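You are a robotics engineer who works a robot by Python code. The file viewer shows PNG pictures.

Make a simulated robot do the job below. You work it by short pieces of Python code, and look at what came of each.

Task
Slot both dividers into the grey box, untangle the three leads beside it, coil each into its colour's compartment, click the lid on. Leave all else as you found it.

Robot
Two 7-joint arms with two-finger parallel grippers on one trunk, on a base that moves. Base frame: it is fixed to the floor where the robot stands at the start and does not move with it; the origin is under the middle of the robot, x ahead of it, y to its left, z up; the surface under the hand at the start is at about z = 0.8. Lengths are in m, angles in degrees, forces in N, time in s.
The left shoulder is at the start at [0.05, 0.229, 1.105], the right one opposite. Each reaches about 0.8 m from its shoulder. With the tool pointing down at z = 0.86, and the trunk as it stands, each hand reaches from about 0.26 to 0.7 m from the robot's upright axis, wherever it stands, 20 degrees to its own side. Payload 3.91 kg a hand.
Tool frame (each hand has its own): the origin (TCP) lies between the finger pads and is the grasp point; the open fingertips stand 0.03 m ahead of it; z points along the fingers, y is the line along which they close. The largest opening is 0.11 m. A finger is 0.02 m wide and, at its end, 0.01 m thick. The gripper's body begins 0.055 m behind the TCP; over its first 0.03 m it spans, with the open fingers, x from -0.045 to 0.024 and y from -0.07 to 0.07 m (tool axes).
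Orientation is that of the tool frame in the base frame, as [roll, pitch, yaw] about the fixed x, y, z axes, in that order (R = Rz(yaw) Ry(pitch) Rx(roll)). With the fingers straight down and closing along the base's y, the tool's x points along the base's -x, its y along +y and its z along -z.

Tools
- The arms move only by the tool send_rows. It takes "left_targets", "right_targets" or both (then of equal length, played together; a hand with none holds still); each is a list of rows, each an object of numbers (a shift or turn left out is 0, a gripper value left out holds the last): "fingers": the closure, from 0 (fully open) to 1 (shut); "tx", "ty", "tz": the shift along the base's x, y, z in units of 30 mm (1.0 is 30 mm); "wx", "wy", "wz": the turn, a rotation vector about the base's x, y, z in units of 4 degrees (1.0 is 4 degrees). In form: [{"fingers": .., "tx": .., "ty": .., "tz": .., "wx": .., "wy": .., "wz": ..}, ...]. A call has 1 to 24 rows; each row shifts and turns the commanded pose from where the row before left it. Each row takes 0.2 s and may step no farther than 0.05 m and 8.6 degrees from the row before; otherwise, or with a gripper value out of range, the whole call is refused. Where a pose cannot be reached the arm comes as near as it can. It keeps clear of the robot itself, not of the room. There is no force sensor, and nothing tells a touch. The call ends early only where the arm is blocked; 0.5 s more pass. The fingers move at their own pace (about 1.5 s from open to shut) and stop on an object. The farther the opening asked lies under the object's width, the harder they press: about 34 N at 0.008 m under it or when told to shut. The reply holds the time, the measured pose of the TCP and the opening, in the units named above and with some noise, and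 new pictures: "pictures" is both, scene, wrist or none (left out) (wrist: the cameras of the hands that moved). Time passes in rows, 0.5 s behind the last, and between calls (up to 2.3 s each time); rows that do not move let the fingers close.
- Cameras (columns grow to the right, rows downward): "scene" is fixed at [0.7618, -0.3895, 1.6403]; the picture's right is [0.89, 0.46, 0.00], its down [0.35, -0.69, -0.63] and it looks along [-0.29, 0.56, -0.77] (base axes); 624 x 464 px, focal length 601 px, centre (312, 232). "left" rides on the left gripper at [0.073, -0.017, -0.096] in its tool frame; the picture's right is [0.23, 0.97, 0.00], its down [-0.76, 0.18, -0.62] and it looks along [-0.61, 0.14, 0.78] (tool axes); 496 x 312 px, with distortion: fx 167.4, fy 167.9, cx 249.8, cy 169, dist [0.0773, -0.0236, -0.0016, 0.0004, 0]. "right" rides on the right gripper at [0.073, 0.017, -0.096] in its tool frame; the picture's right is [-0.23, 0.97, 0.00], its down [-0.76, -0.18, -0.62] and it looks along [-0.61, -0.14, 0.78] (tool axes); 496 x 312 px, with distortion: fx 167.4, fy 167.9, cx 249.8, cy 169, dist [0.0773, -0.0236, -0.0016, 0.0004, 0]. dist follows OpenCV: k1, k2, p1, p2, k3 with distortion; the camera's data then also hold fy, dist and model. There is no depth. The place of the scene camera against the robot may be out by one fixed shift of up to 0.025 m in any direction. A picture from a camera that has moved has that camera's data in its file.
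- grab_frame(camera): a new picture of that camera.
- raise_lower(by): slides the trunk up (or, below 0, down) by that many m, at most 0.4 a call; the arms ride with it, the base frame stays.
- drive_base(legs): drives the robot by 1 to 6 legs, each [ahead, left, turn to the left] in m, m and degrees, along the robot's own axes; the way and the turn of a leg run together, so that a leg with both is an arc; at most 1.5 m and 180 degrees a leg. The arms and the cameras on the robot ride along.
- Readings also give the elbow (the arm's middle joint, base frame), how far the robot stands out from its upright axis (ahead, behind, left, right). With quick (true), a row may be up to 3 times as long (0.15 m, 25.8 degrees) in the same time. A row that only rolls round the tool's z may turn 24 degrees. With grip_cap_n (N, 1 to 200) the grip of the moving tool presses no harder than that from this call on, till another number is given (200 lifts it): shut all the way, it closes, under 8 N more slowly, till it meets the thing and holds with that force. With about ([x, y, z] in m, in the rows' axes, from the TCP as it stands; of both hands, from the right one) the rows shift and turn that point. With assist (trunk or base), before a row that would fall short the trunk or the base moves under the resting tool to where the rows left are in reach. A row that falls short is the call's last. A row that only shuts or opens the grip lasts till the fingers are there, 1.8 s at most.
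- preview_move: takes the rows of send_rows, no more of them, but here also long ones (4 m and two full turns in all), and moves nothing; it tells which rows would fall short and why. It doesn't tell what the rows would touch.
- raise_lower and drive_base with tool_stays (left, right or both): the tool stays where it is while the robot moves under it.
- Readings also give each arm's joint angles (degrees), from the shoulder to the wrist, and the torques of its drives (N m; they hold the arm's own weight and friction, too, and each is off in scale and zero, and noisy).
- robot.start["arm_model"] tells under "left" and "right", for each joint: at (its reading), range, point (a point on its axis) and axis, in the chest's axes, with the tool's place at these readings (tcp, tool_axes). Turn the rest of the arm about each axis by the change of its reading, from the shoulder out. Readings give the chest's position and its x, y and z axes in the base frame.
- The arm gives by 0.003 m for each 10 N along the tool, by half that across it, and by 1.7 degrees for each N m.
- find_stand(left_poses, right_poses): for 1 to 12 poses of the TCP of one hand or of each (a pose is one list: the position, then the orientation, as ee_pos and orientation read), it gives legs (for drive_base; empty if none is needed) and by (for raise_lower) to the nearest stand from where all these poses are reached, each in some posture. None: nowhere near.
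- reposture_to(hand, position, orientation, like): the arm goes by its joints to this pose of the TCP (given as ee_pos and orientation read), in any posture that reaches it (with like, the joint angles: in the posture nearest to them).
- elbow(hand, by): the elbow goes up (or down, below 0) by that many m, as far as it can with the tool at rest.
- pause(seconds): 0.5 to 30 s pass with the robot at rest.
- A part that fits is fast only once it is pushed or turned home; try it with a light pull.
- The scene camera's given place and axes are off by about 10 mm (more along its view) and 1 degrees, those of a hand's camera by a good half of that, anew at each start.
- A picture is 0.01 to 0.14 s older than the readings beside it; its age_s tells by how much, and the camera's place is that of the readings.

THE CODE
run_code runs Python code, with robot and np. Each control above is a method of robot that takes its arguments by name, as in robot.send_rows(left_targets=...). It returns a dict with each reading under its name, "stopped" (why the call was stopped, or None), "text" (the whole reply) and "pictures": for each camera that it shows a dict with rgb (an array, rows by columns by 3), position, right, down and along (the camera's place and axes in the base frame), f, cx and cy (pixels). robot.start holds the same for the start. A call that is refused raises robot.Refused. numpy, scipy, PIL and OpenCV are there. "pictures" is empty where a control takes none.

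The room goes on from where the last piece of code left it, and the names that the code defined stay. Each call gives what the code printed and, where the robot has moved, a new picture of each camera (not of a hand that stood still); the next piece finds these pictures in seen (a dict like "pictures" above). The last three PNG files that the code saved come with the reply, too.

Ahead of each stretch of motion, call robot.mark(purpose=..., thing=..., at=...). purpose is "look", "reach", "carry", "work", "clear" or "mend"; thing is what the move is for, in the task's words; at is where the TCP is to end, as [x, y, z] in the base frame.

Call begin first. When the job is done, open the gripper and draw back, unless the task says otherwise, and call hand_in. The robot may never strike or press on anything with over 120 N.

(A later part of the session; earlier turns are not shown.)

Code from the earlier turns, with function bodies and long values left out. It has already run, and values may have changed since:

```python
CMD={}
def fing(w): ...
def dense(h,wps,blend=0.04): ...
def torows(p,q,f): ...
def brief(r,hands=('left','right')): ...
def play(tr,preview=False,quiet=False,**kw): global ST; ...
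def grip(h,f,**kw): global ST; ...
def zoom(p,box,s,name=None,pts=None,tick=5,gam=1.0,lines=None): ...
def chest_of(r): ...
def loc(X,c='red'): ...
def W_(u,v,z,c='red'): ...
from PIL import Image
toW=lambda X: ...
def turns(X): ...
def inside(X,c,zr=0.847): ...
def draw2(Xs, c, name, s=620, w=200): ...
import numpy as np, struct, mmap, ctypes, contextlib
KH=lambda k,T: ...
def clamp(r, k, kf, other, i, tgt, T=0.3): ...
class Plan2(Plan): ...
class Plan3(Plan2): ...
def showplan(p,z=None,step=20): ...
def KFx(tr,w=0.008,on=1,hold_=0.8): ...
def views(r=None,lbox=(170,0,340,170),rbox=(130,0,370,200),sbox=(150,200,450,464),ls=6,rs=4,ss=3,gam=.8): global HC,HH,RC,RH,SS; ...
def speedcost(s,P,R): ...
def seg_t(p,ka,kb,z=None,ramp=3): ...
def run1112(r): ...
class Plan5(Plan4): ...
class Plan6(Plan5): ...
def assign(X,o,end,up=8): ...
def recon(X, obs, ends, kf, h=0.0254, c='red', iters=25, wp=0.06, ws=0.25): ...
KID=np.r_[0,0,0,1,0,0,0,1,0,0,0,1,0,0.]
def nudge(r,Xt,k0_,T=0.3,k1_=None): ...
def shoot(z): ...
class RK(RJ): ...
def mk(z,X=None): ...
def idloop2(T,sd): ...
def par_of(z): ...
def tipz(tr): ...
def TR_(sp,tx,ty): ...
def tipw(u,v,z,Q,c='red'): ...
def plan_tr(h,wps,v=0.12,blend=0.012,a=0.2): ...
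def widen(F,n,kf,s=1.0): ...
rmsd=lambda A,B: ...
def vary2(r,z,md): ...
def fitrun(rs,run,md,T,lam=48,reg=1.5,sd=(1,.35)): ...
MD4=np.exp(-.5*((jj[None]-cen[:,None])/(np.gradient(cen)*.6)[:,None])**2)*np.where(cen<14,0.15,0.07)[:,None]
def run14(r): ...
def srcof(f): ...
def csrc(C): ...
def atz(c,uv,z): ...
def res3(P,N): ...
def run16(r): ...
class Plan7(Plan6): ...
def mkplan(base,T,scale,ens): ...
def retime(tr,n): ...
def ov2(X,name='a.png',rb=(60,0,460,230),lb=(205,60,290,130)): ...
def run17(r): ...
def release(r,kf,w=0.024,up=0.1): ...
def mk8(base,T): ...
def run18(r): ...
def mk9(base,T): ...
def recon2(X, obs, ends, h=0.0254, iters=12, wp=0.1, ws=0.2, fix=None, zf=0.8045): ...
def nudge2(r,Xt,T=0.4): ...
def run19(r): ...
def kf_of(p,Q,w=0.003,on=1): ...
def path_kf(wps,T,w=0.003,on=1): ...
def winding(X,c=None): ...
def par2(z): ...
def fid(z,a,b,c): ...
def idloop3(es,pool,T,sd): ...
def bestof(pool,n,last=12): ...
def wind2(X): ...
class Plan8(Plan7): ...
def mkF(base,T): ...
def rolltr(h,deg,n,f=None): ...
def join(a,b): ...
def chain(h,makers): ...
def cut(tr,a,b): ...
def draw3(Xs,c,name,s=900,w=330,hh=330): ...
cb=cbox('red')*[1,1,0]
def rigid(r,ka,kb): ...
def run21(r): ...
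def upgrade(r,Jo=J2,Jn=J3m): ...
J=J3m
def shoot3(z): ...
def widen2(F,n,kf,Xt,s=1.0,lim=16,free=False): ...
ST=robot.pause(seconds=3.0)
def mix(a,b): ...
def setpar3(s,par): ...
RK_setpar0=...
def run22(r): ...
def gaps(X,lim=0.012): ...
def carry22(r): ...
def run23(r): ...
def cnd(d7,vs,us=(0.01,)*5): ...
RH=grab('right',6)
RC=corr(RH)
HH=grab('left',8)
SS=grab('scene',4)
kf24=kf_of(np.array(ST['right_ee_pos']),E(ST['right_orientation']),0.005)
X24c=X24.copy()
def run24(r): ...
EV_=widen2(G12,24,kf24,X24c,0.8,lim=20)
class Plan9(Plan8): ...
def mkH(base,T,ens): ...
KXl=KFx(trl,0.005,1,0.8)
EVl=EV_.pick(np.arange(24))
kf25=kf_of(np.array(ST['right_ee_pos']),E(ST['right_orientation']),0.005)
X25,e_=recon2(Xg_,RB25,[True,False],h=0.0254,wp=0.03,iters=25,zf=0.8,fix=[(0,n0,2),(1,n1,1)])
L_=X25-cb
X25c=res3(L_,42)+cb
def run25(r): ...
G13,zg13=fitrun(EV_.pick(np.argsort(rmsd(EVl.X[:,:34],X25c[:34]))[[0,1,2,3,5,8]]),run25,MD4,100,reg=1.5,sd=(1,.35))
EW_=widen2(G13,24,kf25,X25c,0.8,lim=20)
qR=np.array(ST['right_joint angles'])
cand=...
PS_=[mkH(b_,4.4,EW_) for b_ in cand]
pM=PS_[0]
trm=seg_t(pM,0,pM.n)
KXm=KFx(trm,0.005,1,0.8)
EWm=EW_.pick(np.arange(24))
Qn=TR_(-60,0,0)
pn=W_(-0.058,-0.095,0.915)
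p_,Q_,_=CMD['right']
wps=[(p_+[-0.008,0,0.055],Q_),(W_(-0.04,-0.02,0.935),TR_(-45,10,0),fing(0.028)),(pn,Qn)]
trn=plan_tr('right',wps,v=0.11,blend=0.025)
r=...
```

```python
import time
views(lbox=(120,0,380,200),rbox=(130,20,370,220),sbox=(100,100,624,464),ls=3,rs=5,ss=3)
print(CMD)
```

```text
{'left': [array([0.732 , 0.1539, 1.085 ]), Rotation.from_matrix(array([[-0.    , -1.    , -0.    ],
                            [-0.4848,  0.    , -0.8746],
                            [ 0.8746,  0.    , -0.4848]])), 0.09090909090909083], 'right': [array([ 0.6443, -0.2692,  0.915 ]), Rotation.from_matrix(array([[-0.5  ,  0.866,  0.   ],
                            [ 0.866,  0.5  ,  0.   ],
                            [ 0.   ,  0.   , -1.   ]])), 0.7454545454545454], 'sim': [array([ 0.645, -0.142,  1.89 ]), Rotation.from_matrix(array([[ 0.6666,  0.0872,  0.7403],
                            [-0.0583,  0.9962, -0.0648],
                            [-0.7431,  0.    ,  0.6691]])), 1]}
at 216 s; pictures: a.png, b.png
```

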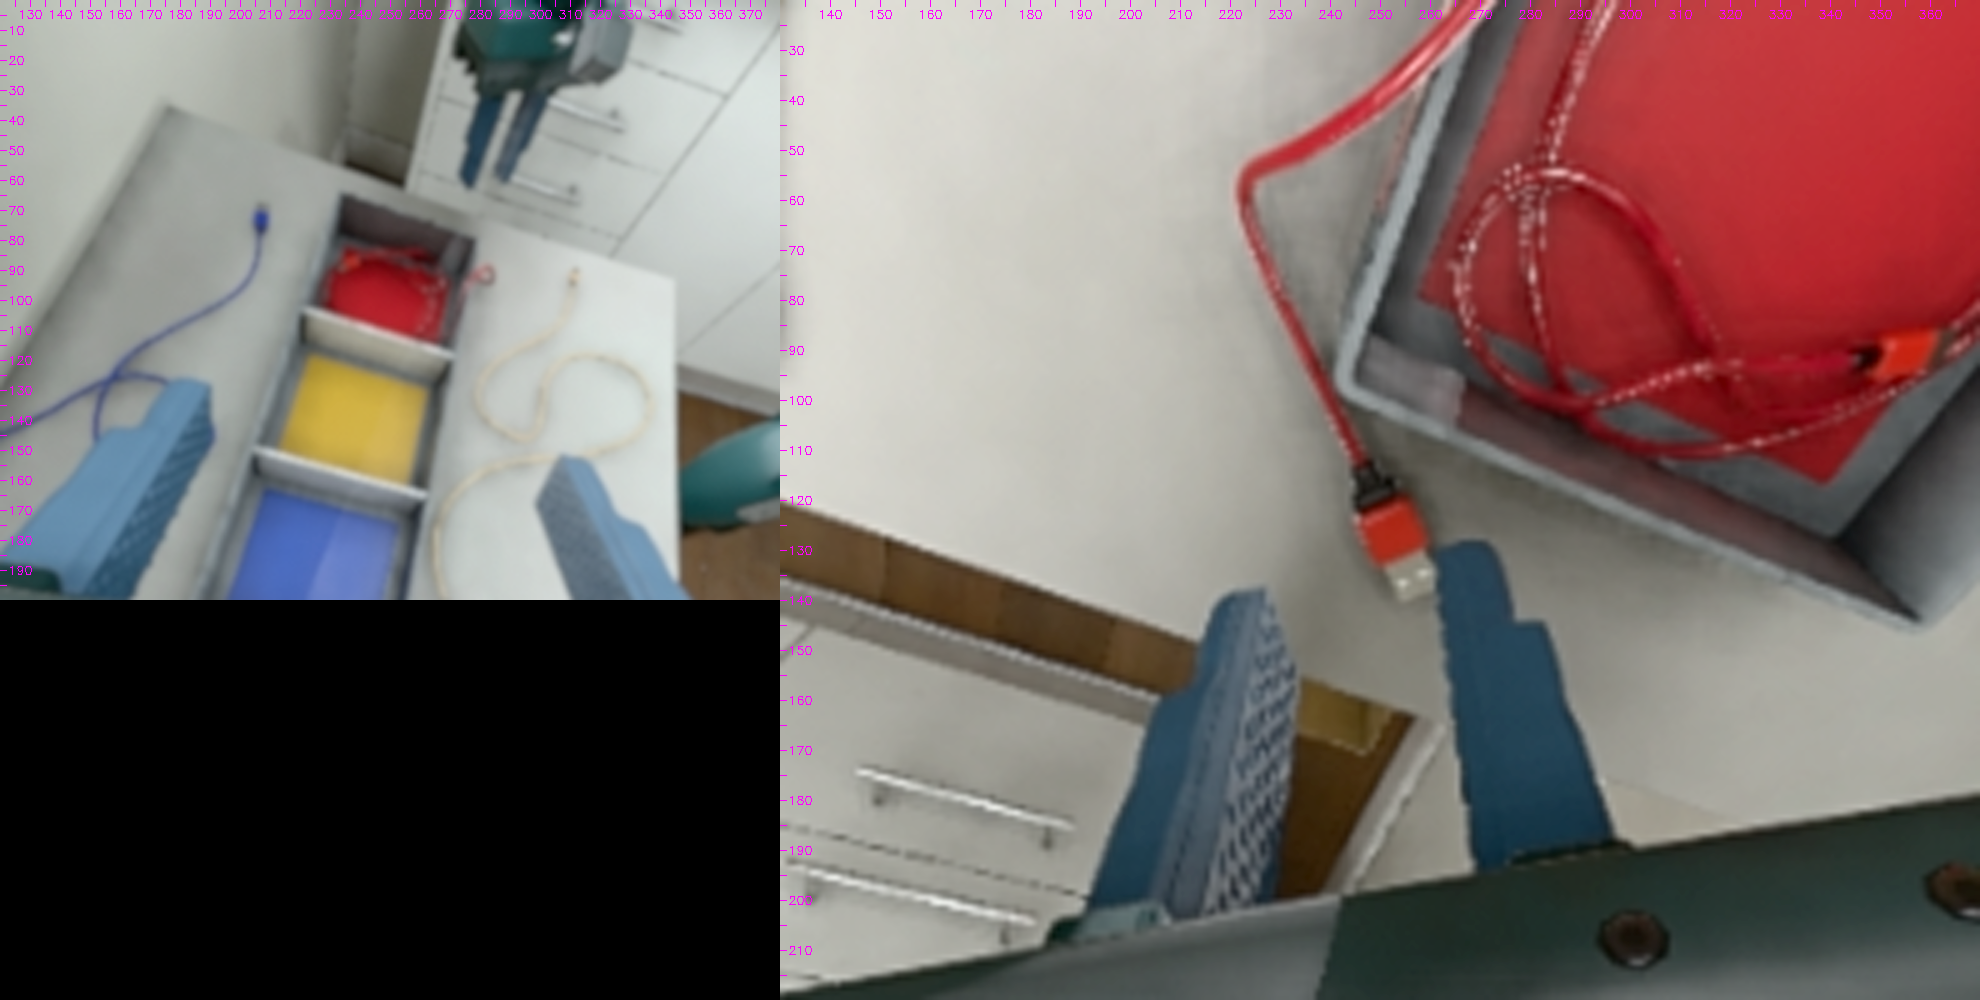

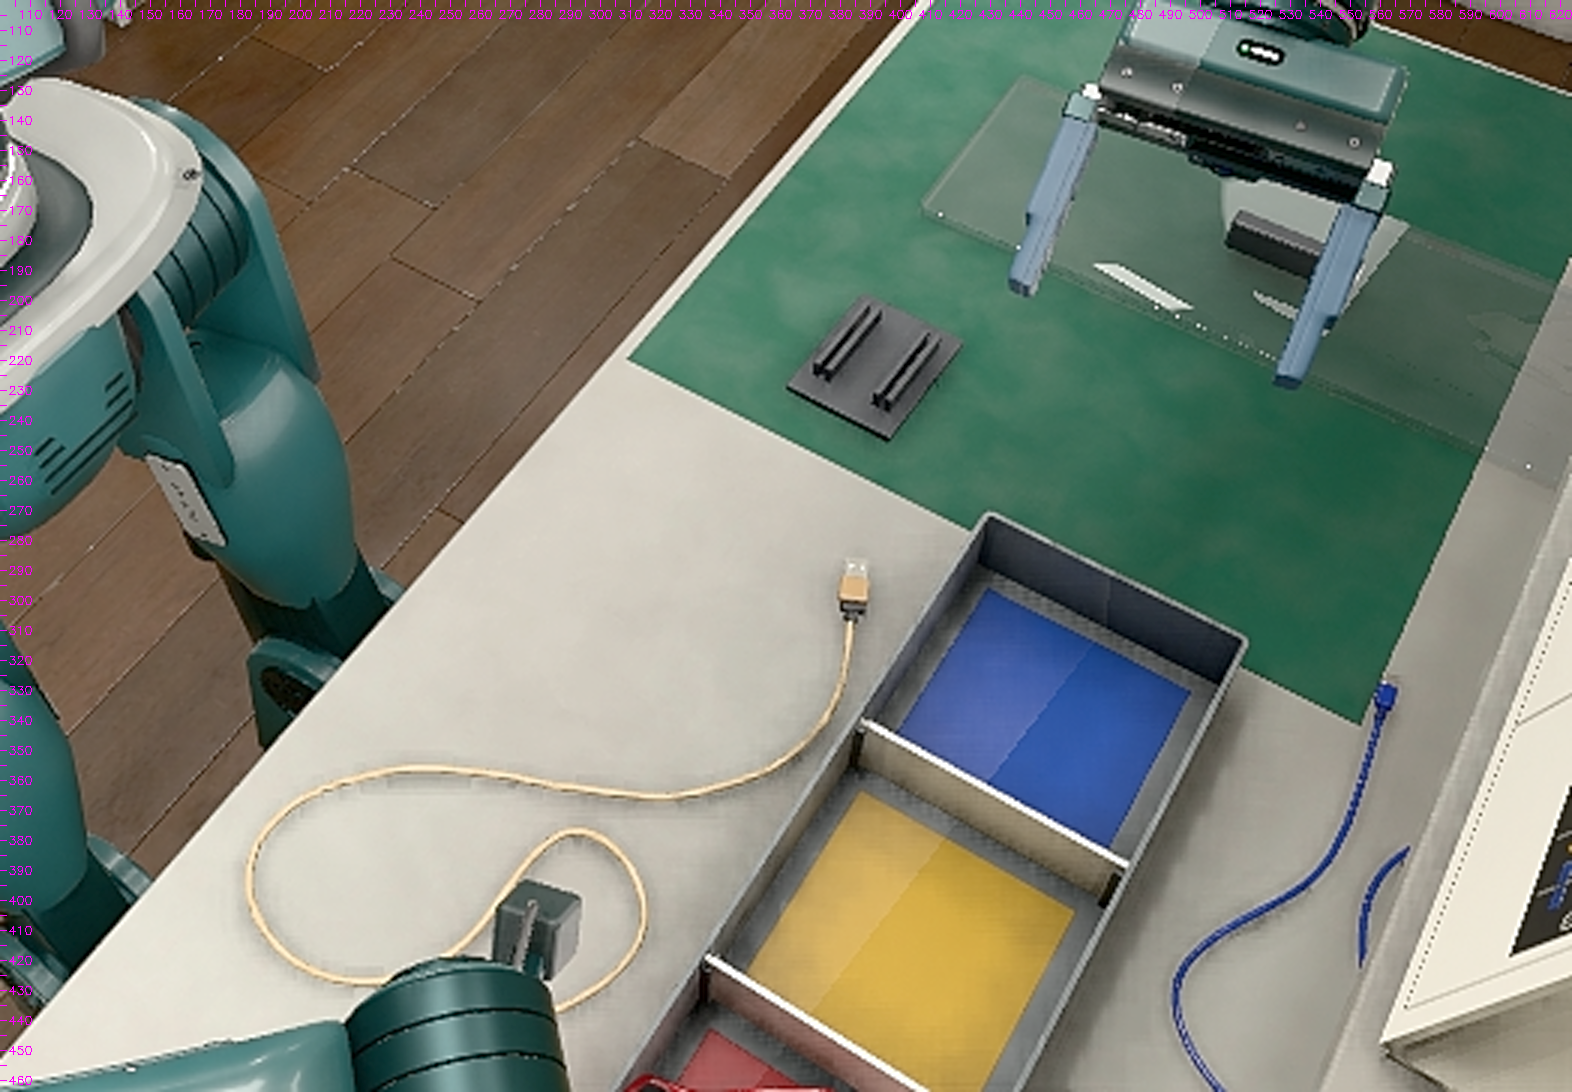

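```python
for nm,uv in [('tip',(256.5,138.5)),('body',(252.3,126.3)),('relief',(249,117.5)),('relief end',(246.5,112))]:
    print(nm,loc(atz(RC,uv,0.805)))
print('corner',loc(atz(RC,(242,97),0.847)),loc(atz(RC,(358,146),0.847)))
Image.fromarray(zoom(RH,(150,0,450,220),6,gam=.8)).save('a.png')
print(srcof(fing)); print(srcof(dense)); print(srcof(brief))
```

```text
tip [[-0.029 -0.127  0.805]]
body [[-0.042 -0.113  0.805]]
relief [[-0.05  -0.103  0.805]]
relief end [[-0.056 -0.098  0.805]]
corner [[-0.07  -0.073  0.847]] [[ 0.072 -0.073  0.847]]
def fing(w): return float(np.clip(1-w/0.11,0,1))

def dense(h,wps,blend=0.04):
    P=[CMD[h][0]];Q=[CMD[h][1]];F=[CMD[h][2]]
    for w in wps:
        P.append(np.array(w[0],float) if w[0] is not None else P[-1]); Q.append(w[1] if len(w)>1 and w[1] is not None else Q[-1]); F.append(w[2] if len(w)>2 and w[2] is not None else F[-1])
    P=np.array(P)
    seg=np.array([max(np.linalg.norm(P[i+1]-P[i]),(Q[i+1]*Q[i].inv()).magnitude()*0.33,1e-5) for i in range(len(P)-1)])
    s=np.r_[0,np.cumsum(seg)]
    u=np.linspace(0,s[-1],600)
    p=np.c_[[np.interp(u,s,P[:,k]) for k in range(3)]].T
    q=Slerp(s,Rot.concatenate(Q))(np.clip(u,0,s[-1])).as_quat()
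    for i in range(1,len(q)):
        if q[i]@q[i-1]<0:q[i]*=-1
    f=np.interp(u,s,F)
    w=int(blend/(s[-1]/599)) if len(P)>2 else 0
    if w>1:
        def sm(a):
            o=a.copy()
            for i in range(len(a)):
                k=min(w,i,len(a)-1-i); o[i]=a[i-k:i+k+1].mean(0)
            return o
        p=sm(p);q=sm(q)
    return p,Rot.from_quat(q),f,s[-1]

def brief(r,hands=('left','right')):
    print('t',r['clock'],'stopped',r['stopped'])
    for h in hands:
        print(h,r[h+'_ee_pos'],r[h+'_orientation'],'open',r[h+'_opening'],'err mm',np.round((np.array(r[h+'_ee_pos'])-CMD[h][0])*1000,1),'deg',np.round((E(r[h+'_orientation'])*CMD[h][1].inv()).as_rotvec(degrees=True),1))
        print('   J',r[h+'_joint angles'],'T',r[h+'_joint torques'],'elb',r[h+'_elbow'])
at 216 s; pictures: a.png
```

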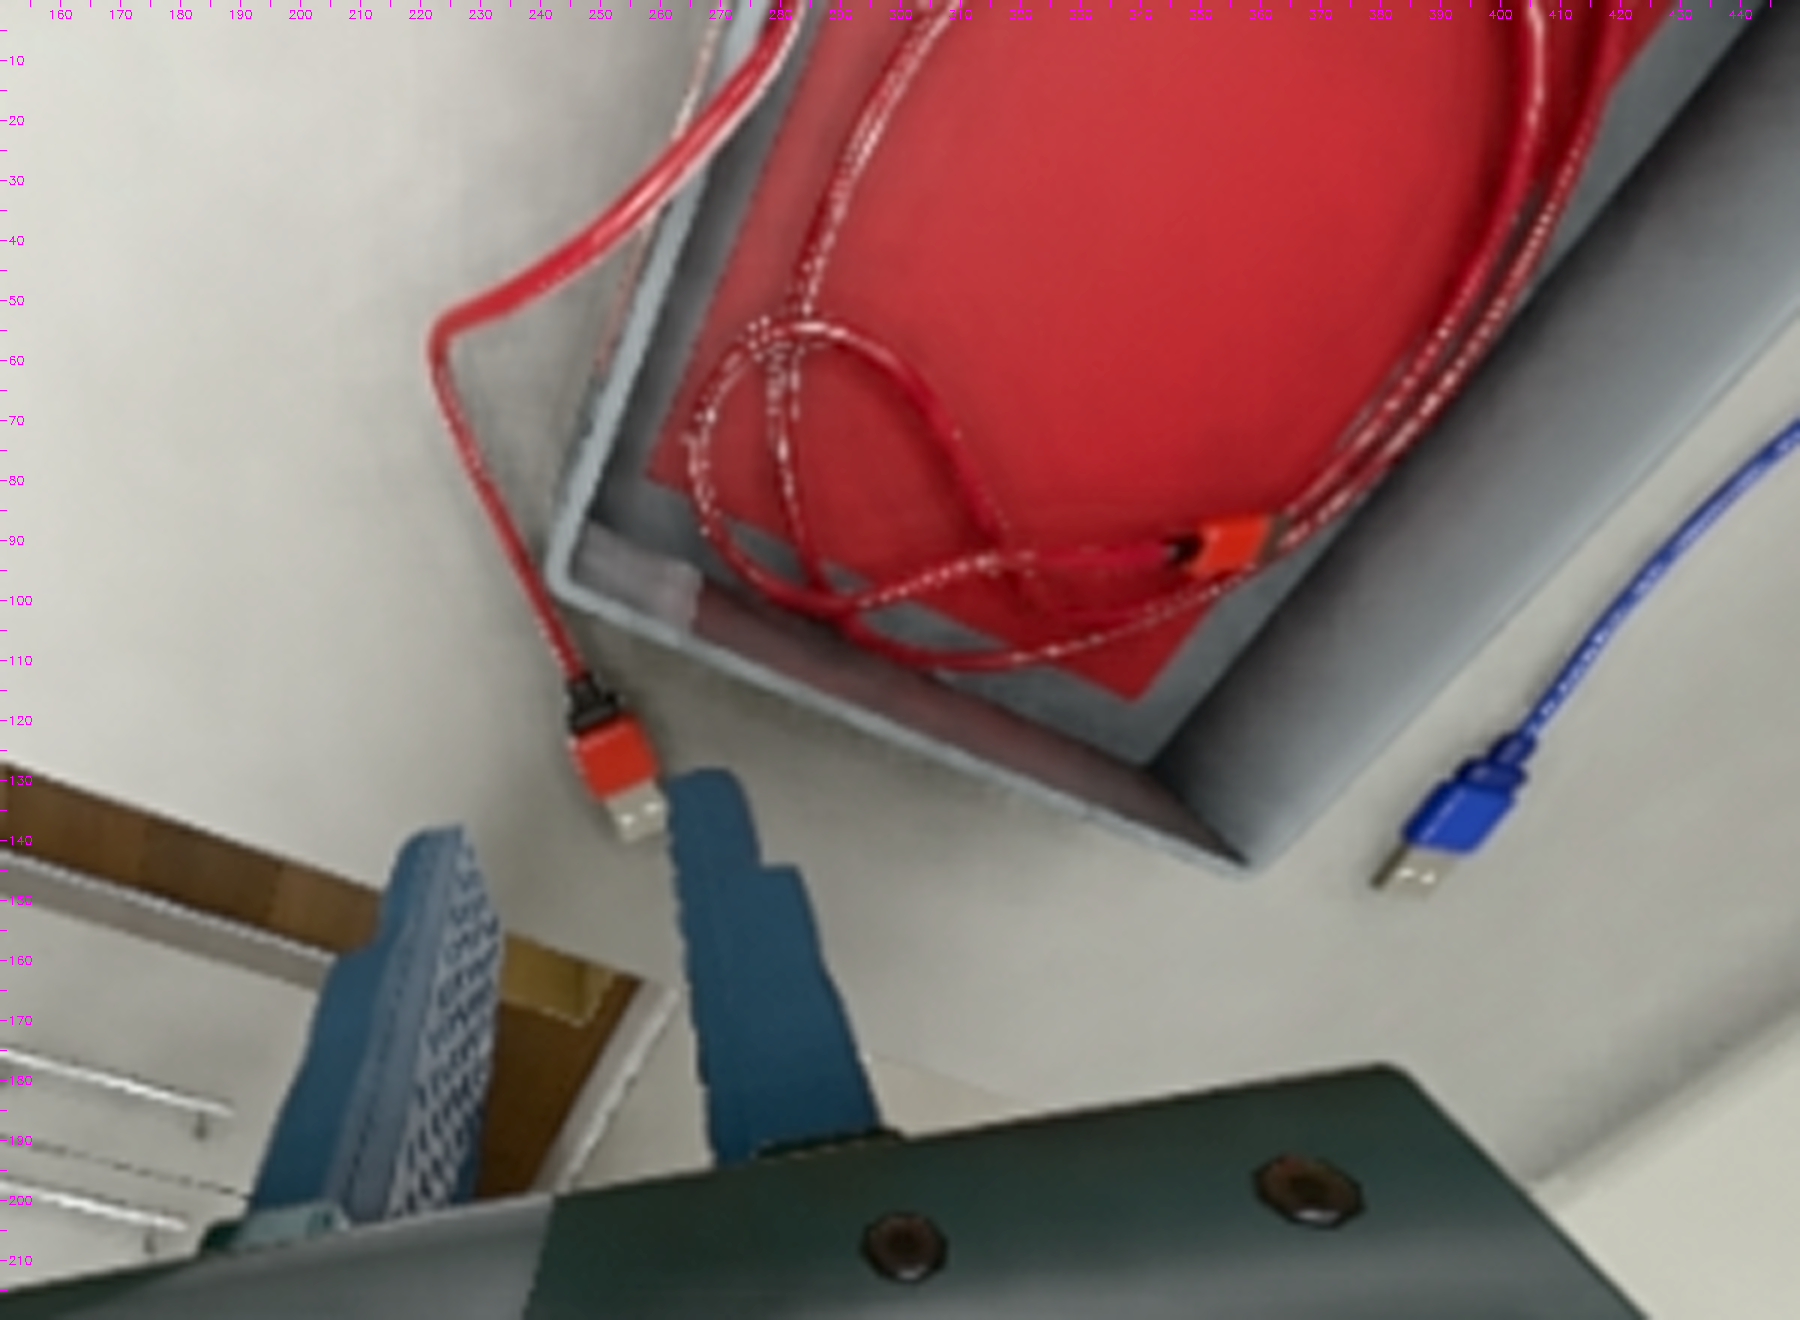

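```python
Image.fromarray(zoom(HH,(215,60,300,125),20,gam=.7)).save('a.png')
Image.fromarray(zoom(SS,(200,400,380,464),9,gam=.7)).save('b.png')
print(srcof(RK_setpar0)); print(J.NL, J.GL)
print(X25c.shape, loc(toW(X25c))[30:])
```

```text
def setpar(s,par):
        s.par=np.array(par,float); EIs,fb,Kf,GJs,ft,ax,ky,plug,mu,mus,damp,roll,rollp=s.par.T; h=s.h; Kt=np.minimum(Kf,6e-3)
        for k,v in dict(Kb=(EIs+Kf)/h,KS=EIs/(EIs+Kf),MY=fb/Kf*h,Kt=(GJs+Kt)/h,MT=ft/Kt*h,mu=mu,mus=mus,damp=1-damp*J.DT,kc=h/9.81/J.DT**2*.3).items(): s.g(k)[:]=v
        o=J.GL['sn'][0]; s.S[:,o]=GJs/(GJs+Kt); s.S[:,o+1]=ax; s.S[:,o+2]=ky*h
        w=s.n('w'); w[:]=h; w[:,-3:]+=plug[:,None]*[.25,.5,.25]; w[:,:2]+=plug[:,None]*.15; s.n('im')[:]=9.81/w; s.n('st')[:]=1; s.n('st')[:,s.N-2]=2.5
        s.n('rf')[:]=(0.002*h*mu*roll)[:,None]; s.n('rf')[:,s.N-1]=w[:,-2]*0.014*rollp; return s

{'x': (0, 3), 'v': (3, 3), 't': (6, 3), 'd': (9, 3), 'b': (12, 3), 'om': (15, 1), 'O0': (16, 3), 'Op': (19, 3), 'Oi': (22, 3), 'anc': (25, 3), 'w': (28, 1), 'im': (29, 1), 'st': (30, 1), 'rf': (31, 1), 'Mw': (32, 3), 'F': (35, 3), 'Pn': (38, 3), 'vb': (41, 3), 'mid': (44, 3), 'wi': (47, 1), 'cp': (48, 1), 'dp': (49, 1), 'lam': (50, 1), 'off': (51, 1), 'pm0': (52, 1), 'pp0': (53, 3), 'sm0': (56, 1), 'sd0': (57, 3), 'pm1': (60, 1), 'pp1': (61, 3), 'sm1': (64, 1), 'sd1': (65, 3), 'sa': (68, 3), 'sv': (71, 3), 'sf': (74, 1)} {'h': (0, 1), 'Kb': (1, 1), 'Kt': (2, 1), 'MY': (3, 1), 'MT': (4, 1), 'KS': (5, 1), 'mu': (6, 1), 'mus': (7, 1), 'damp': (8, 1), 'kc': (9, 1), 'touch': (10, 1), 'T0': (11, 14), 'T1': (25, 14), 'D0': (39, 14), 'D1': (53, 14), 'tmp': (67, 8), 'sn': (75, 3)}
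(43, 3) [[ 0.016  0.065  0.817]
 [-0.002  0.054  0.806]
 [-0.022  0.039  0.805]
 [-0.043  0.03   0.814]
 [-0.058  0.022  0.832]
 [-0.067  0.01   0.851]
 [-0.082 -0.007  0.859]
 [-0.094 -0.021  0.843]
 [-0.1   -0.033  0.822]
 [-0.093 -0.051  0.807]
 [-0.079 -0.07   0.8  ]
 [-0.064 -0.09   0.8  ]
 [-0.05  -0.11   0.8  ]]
at 216 s; pictures: a.png, b.png
```

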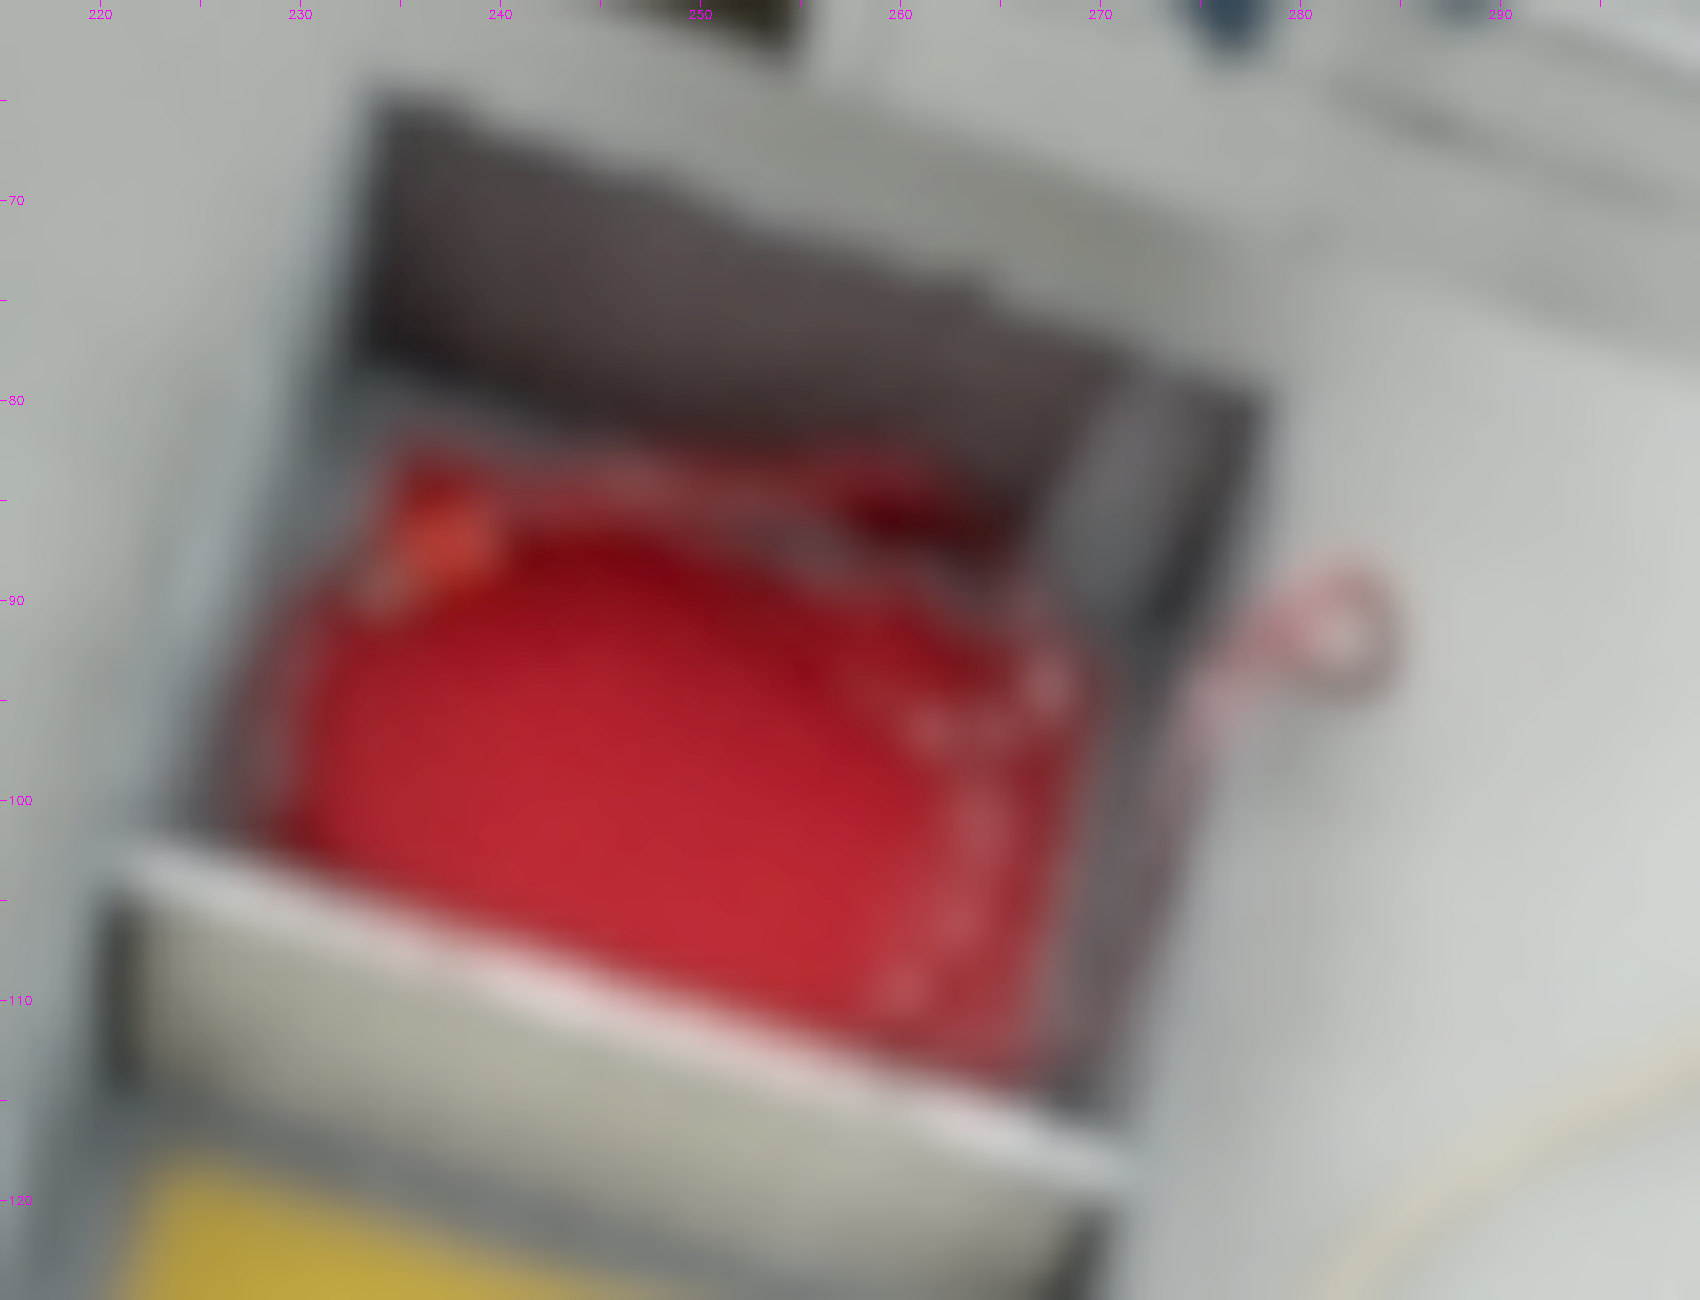

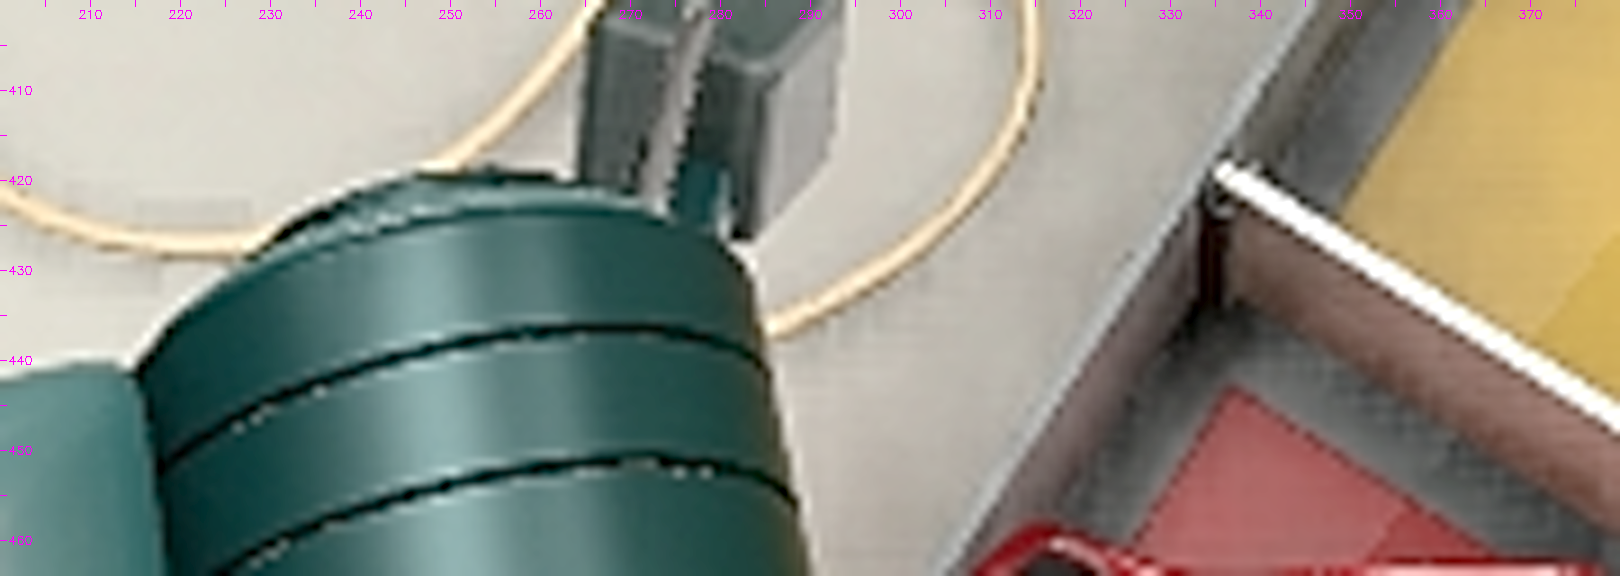

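```python
t0=time.time()
r=release(EWm,KXm[-1]); print(len(r.S),time.time()-t0)
draw3(r.X[:6],'red','a.png')
# approximate present state, from the right camera (ordered trace, small plug first)
trA=[(362,89),(355,91),(347,92),(330,93),(315,93.5),(303,97),(292,101),(280,99),(270,90),(266,76),(270,62),(285,54.5),(300,62),(310,76),(318,92),(325,101),(338,101),(352,95),(368,84),(385,65),(398,42),(405,18),(405,2)]
trB=[(306,2),(297,15),(287,37),(281,60),(281,80),(287,98),(297,107),(313,110),(335,106),(355,97),(375,81),(395,57),(410,32),(418,5)]
trC=[(281,2),(275,11),(262,25),(245,42),(230,52),(223,57),(226,70),(235,90),(246,112),(249,117.5),(252.3,126.3),(256.5,138.5)]
for t,z in ((trA,.809),(trB,.806)): print(np.array([loc(atz(RC,p,z))[0] for p in t])[:,:2].tolist())
print(loc(toW(X25c))[:30,:].tolist())
```

```text
24 0.26120471954345703
[[0.055, -0.025], [0.049, -0.03], [0.041, -0.034], [0.024, -0.041], [0.009, -0.048], [-0.002, -0.056], [-0.011, -0.065], [-0.025, -0.068], [-0.041, -0.064], [-0.051, -0.053], [-0.053, -0.041], [-0.042, -0.029], [-0.024, -0.029], [-0.007, -0.036], [0.011, -0.045], [0.025, -0.05], [0.039, -0.045], [0.049, -0.034], [0.057, -0.019], [0.059, 0.0], [0.054, 0.019], [0.045, 0.033], [0.035, 0.04]]
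[[-0.043, 0.009], [-0.046, -0.001], [-0.046, -0.017], [-0.043, -0.035], [-0.033, -0.051], [-0.017, -0.064], [-0.001, -0.069], [0.02, -0.065], [0.041, -0.051], [0.056, -0.035], [0.063, -0.014], [0.064, 0.009], [0.06, 0.029], [0.049, 0.045]]
[[0.005, -0.061, 0.884], [-0.016, -0.072, 0.879], [-0.035, -0.086, 0.872], [-0.048, -0.092, 0.853], [-0.049, -0.088, 0.828], [-0.042, -0.085, 0.805], [-0.019, -0.079, 0.801], [0.0, -0.078, 0.816], [0.017, -0.079, 0.834], [0.036, -0.08, 0.849], [0.055, -0.066, 0.852], [0.061, -0.043, 0.846], [0.058, -0.02, 0.837], [0.049, -0.001, 0.825], [0.039, 0.017, 0.811], [0.02, 0.033, 0.808], [-0.004, 0.035, 0.806], [-0.028, 0.029, 0.806], [-0.046, 0.012, 0.806], [-0.048, -0.012, 0.805], [-0.041, -0.036, 0.805], [-0.025, -0.055, 0.805], [-0.003, -0.066, 0.805], [0.021, -0.063, 0.807], [0.04, -0.049, 0.812], [0.053, -0.029, 0.819], [0.062, -0.006, 0.825], [0.063, 0.018, 0.828], [0.056, 0.041, 0.828], [0.038, 0.058, 0.825]]
at 216 s; pictures: a.png
```

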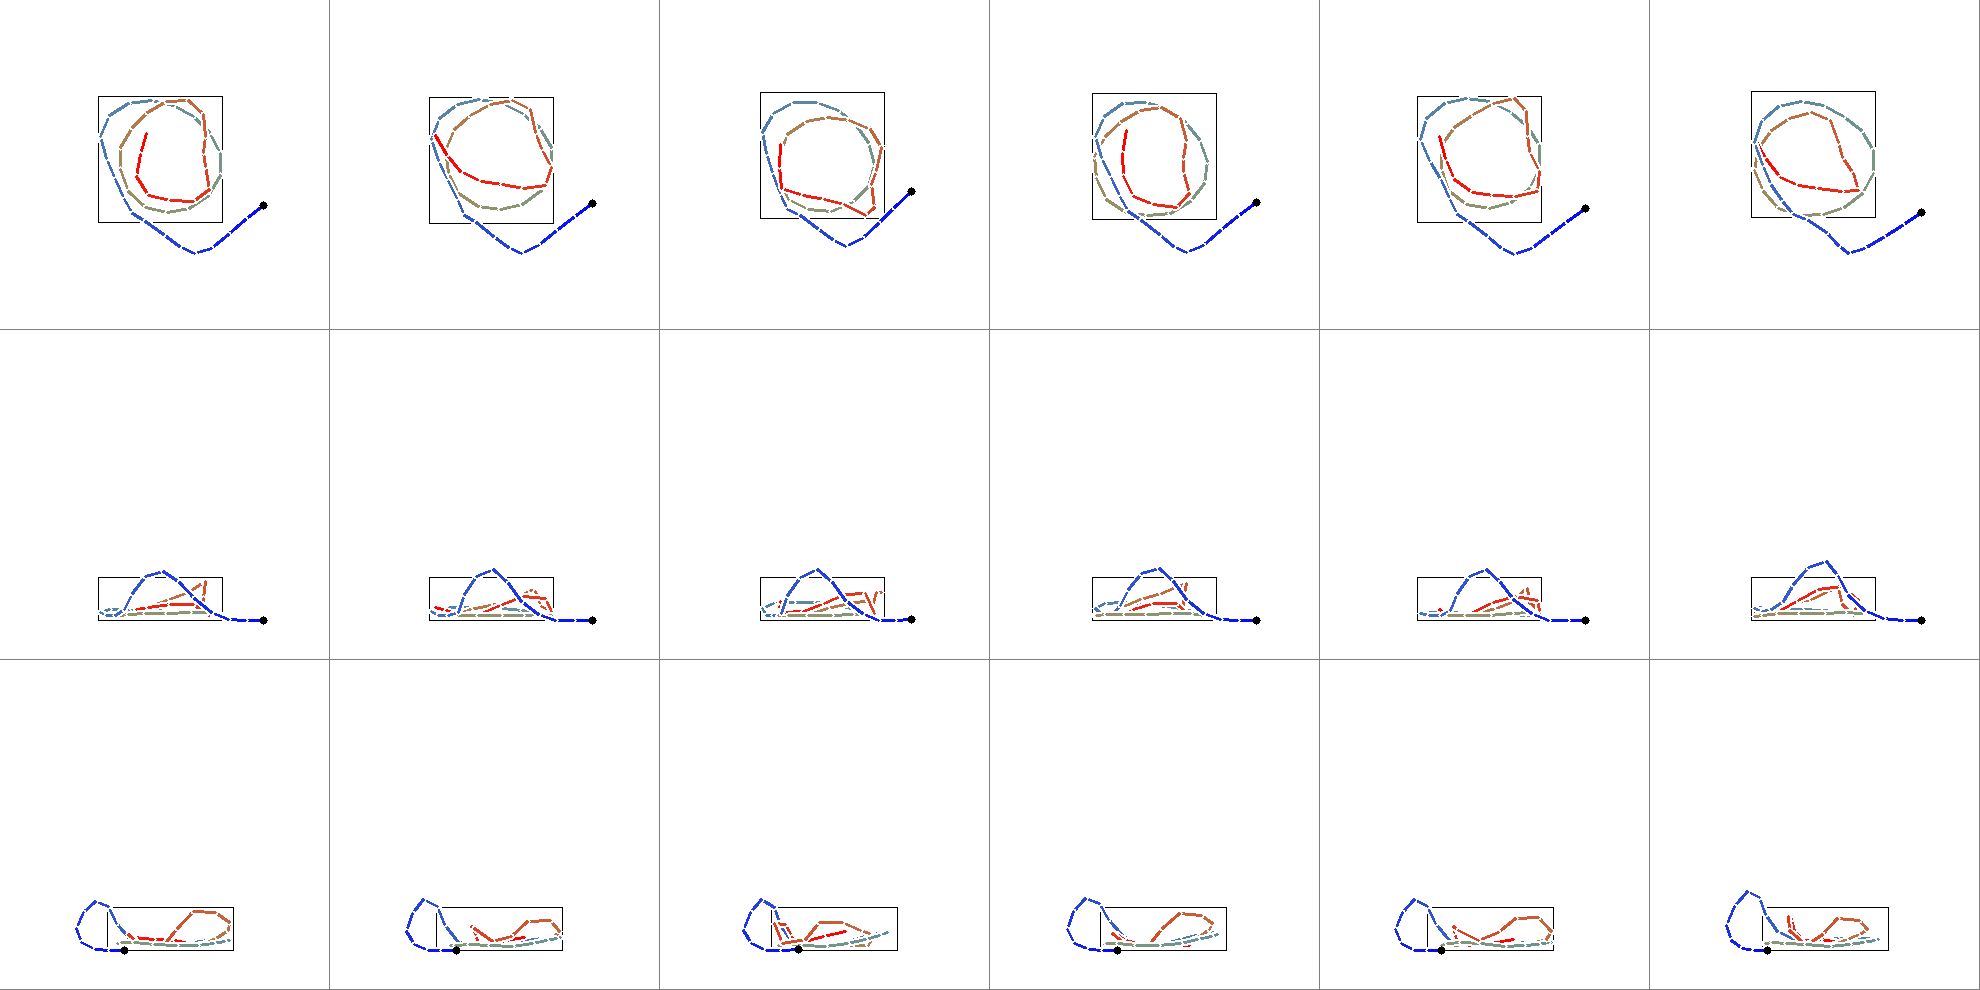

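```python
Qg=TR_(-53,0,0); Pg=W_(-0.0425,-0.1125,0.8285)
kg=kf_of(Pg,Qg,0.016,1)
ET=r.pick(np.arange(len(r.S))); 
clamp(ET,0,kg,KID,np.full(len(ET.S),41),(np.array([0.010,0,0.0275]),np.array([-1.,0,0]),None),0.4); ET.run(KH(kg,.4))
class PlanT(Plan2):
    ww=0.; wmin=2; sgn=1; zend=0.86; wn=0.1
    def leadcost(s,S,r):
        X=S[-1]; t=np.diff(X,axis=-2); t/=np.linalg.norm(t,axis=-1,keepdims=True); a=np.arccos(np.clip((t[...,1:,:]*t[...,:-1,:]).sum(-1),-1,1))
        return Plan2.leadcost(s,S,r)+s.ww*np.nan_to_num(np.clip(s.wmin-s.sgn*wind2(X),0,1.5),nan=1.5)+np.nan_to_num(s.wn*np.minimum(4,(np.maximum(0,a-0.55)**2).sum(-1)))
    def armcost(s,z,P,R): return Plan2.armcost(s,z,P,R)+8*np.maximum(0,P[:,-1,2]-s.zend)+speedcost(s,P,R)
    opt=Plan3.opt
    def out(s,X,zt): return Plan2.out(s,X,zt)*s.mask
qR=np.array(ST['right_joint angles'],float)
base=np.array([[-0.04,-0.11,0.885,-45,0,0],[0.0,-0.07,0.905,10,0,0],[0.04,-0.02,0.885,80,0,0],[0.03,0.03,0.848,140,0,0]],float)
pt=PlanT(ET,'red','right',np.array([-0.0425,-0.1125,0.8285,-53,0,0]),qR,base,4.4,np.array([.015,.015,.012,15,6,6]),None,True)
pt.sched=[(7,0)]; pt.wi=0.4; pt.free=True; pt.mask=np.r_[np.zeros(12),np.ones(31)]; pt.ww=0.5; pt.wmin=2.4
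print(wind2(ET.X).round(2))
f=pt.cost(np.zeros((1,24))); print(f,pt.ac); draw2(pt.S[[1,3,5,7,8],0,:10],'red','a.png')
pt.opt(40,64,2); print(pt.knots(pt.es.m[None])[0].round(3)); draw2(pt.S[[1,3,5,7,8],0,:10],'red','b.png')
```

```text
[2.62 2.54 2.56 2.63 2.55 2.56 2.61 2.36 2.58 2.58 2.33 2.61 2.63 2.25 2.53 2.59 2.52 2.62 2.61 2.26 2.55 2.58 2.54 2.6 ]
[5.0317] [4.4905]
it 26 med 1.96 | mean: 1.80 arm 1.47 [0 0 0 2 1 0 2 0 0 0 0 0 0 4 3 8] [2.7 2.6 2.6 2.7 2.5 2.6 1.6 2.6 2.6 2.6]
[[ -0.042  -0.112   0.828 -53.      0.      0.   ]
 [ -0.054  -0.103   1.007 -20.889  -3.966  -3.957]
 [  0.006  -0.036   0.879  10.441  -4.882 -10.872]
 [ -0.02   -0.006   0.9    32.992   4.845   1.518]
 [  0.033   0.038   0.824  61.213  11.175   7.221]]
at 216 s; pictures: a.png, b.png
```

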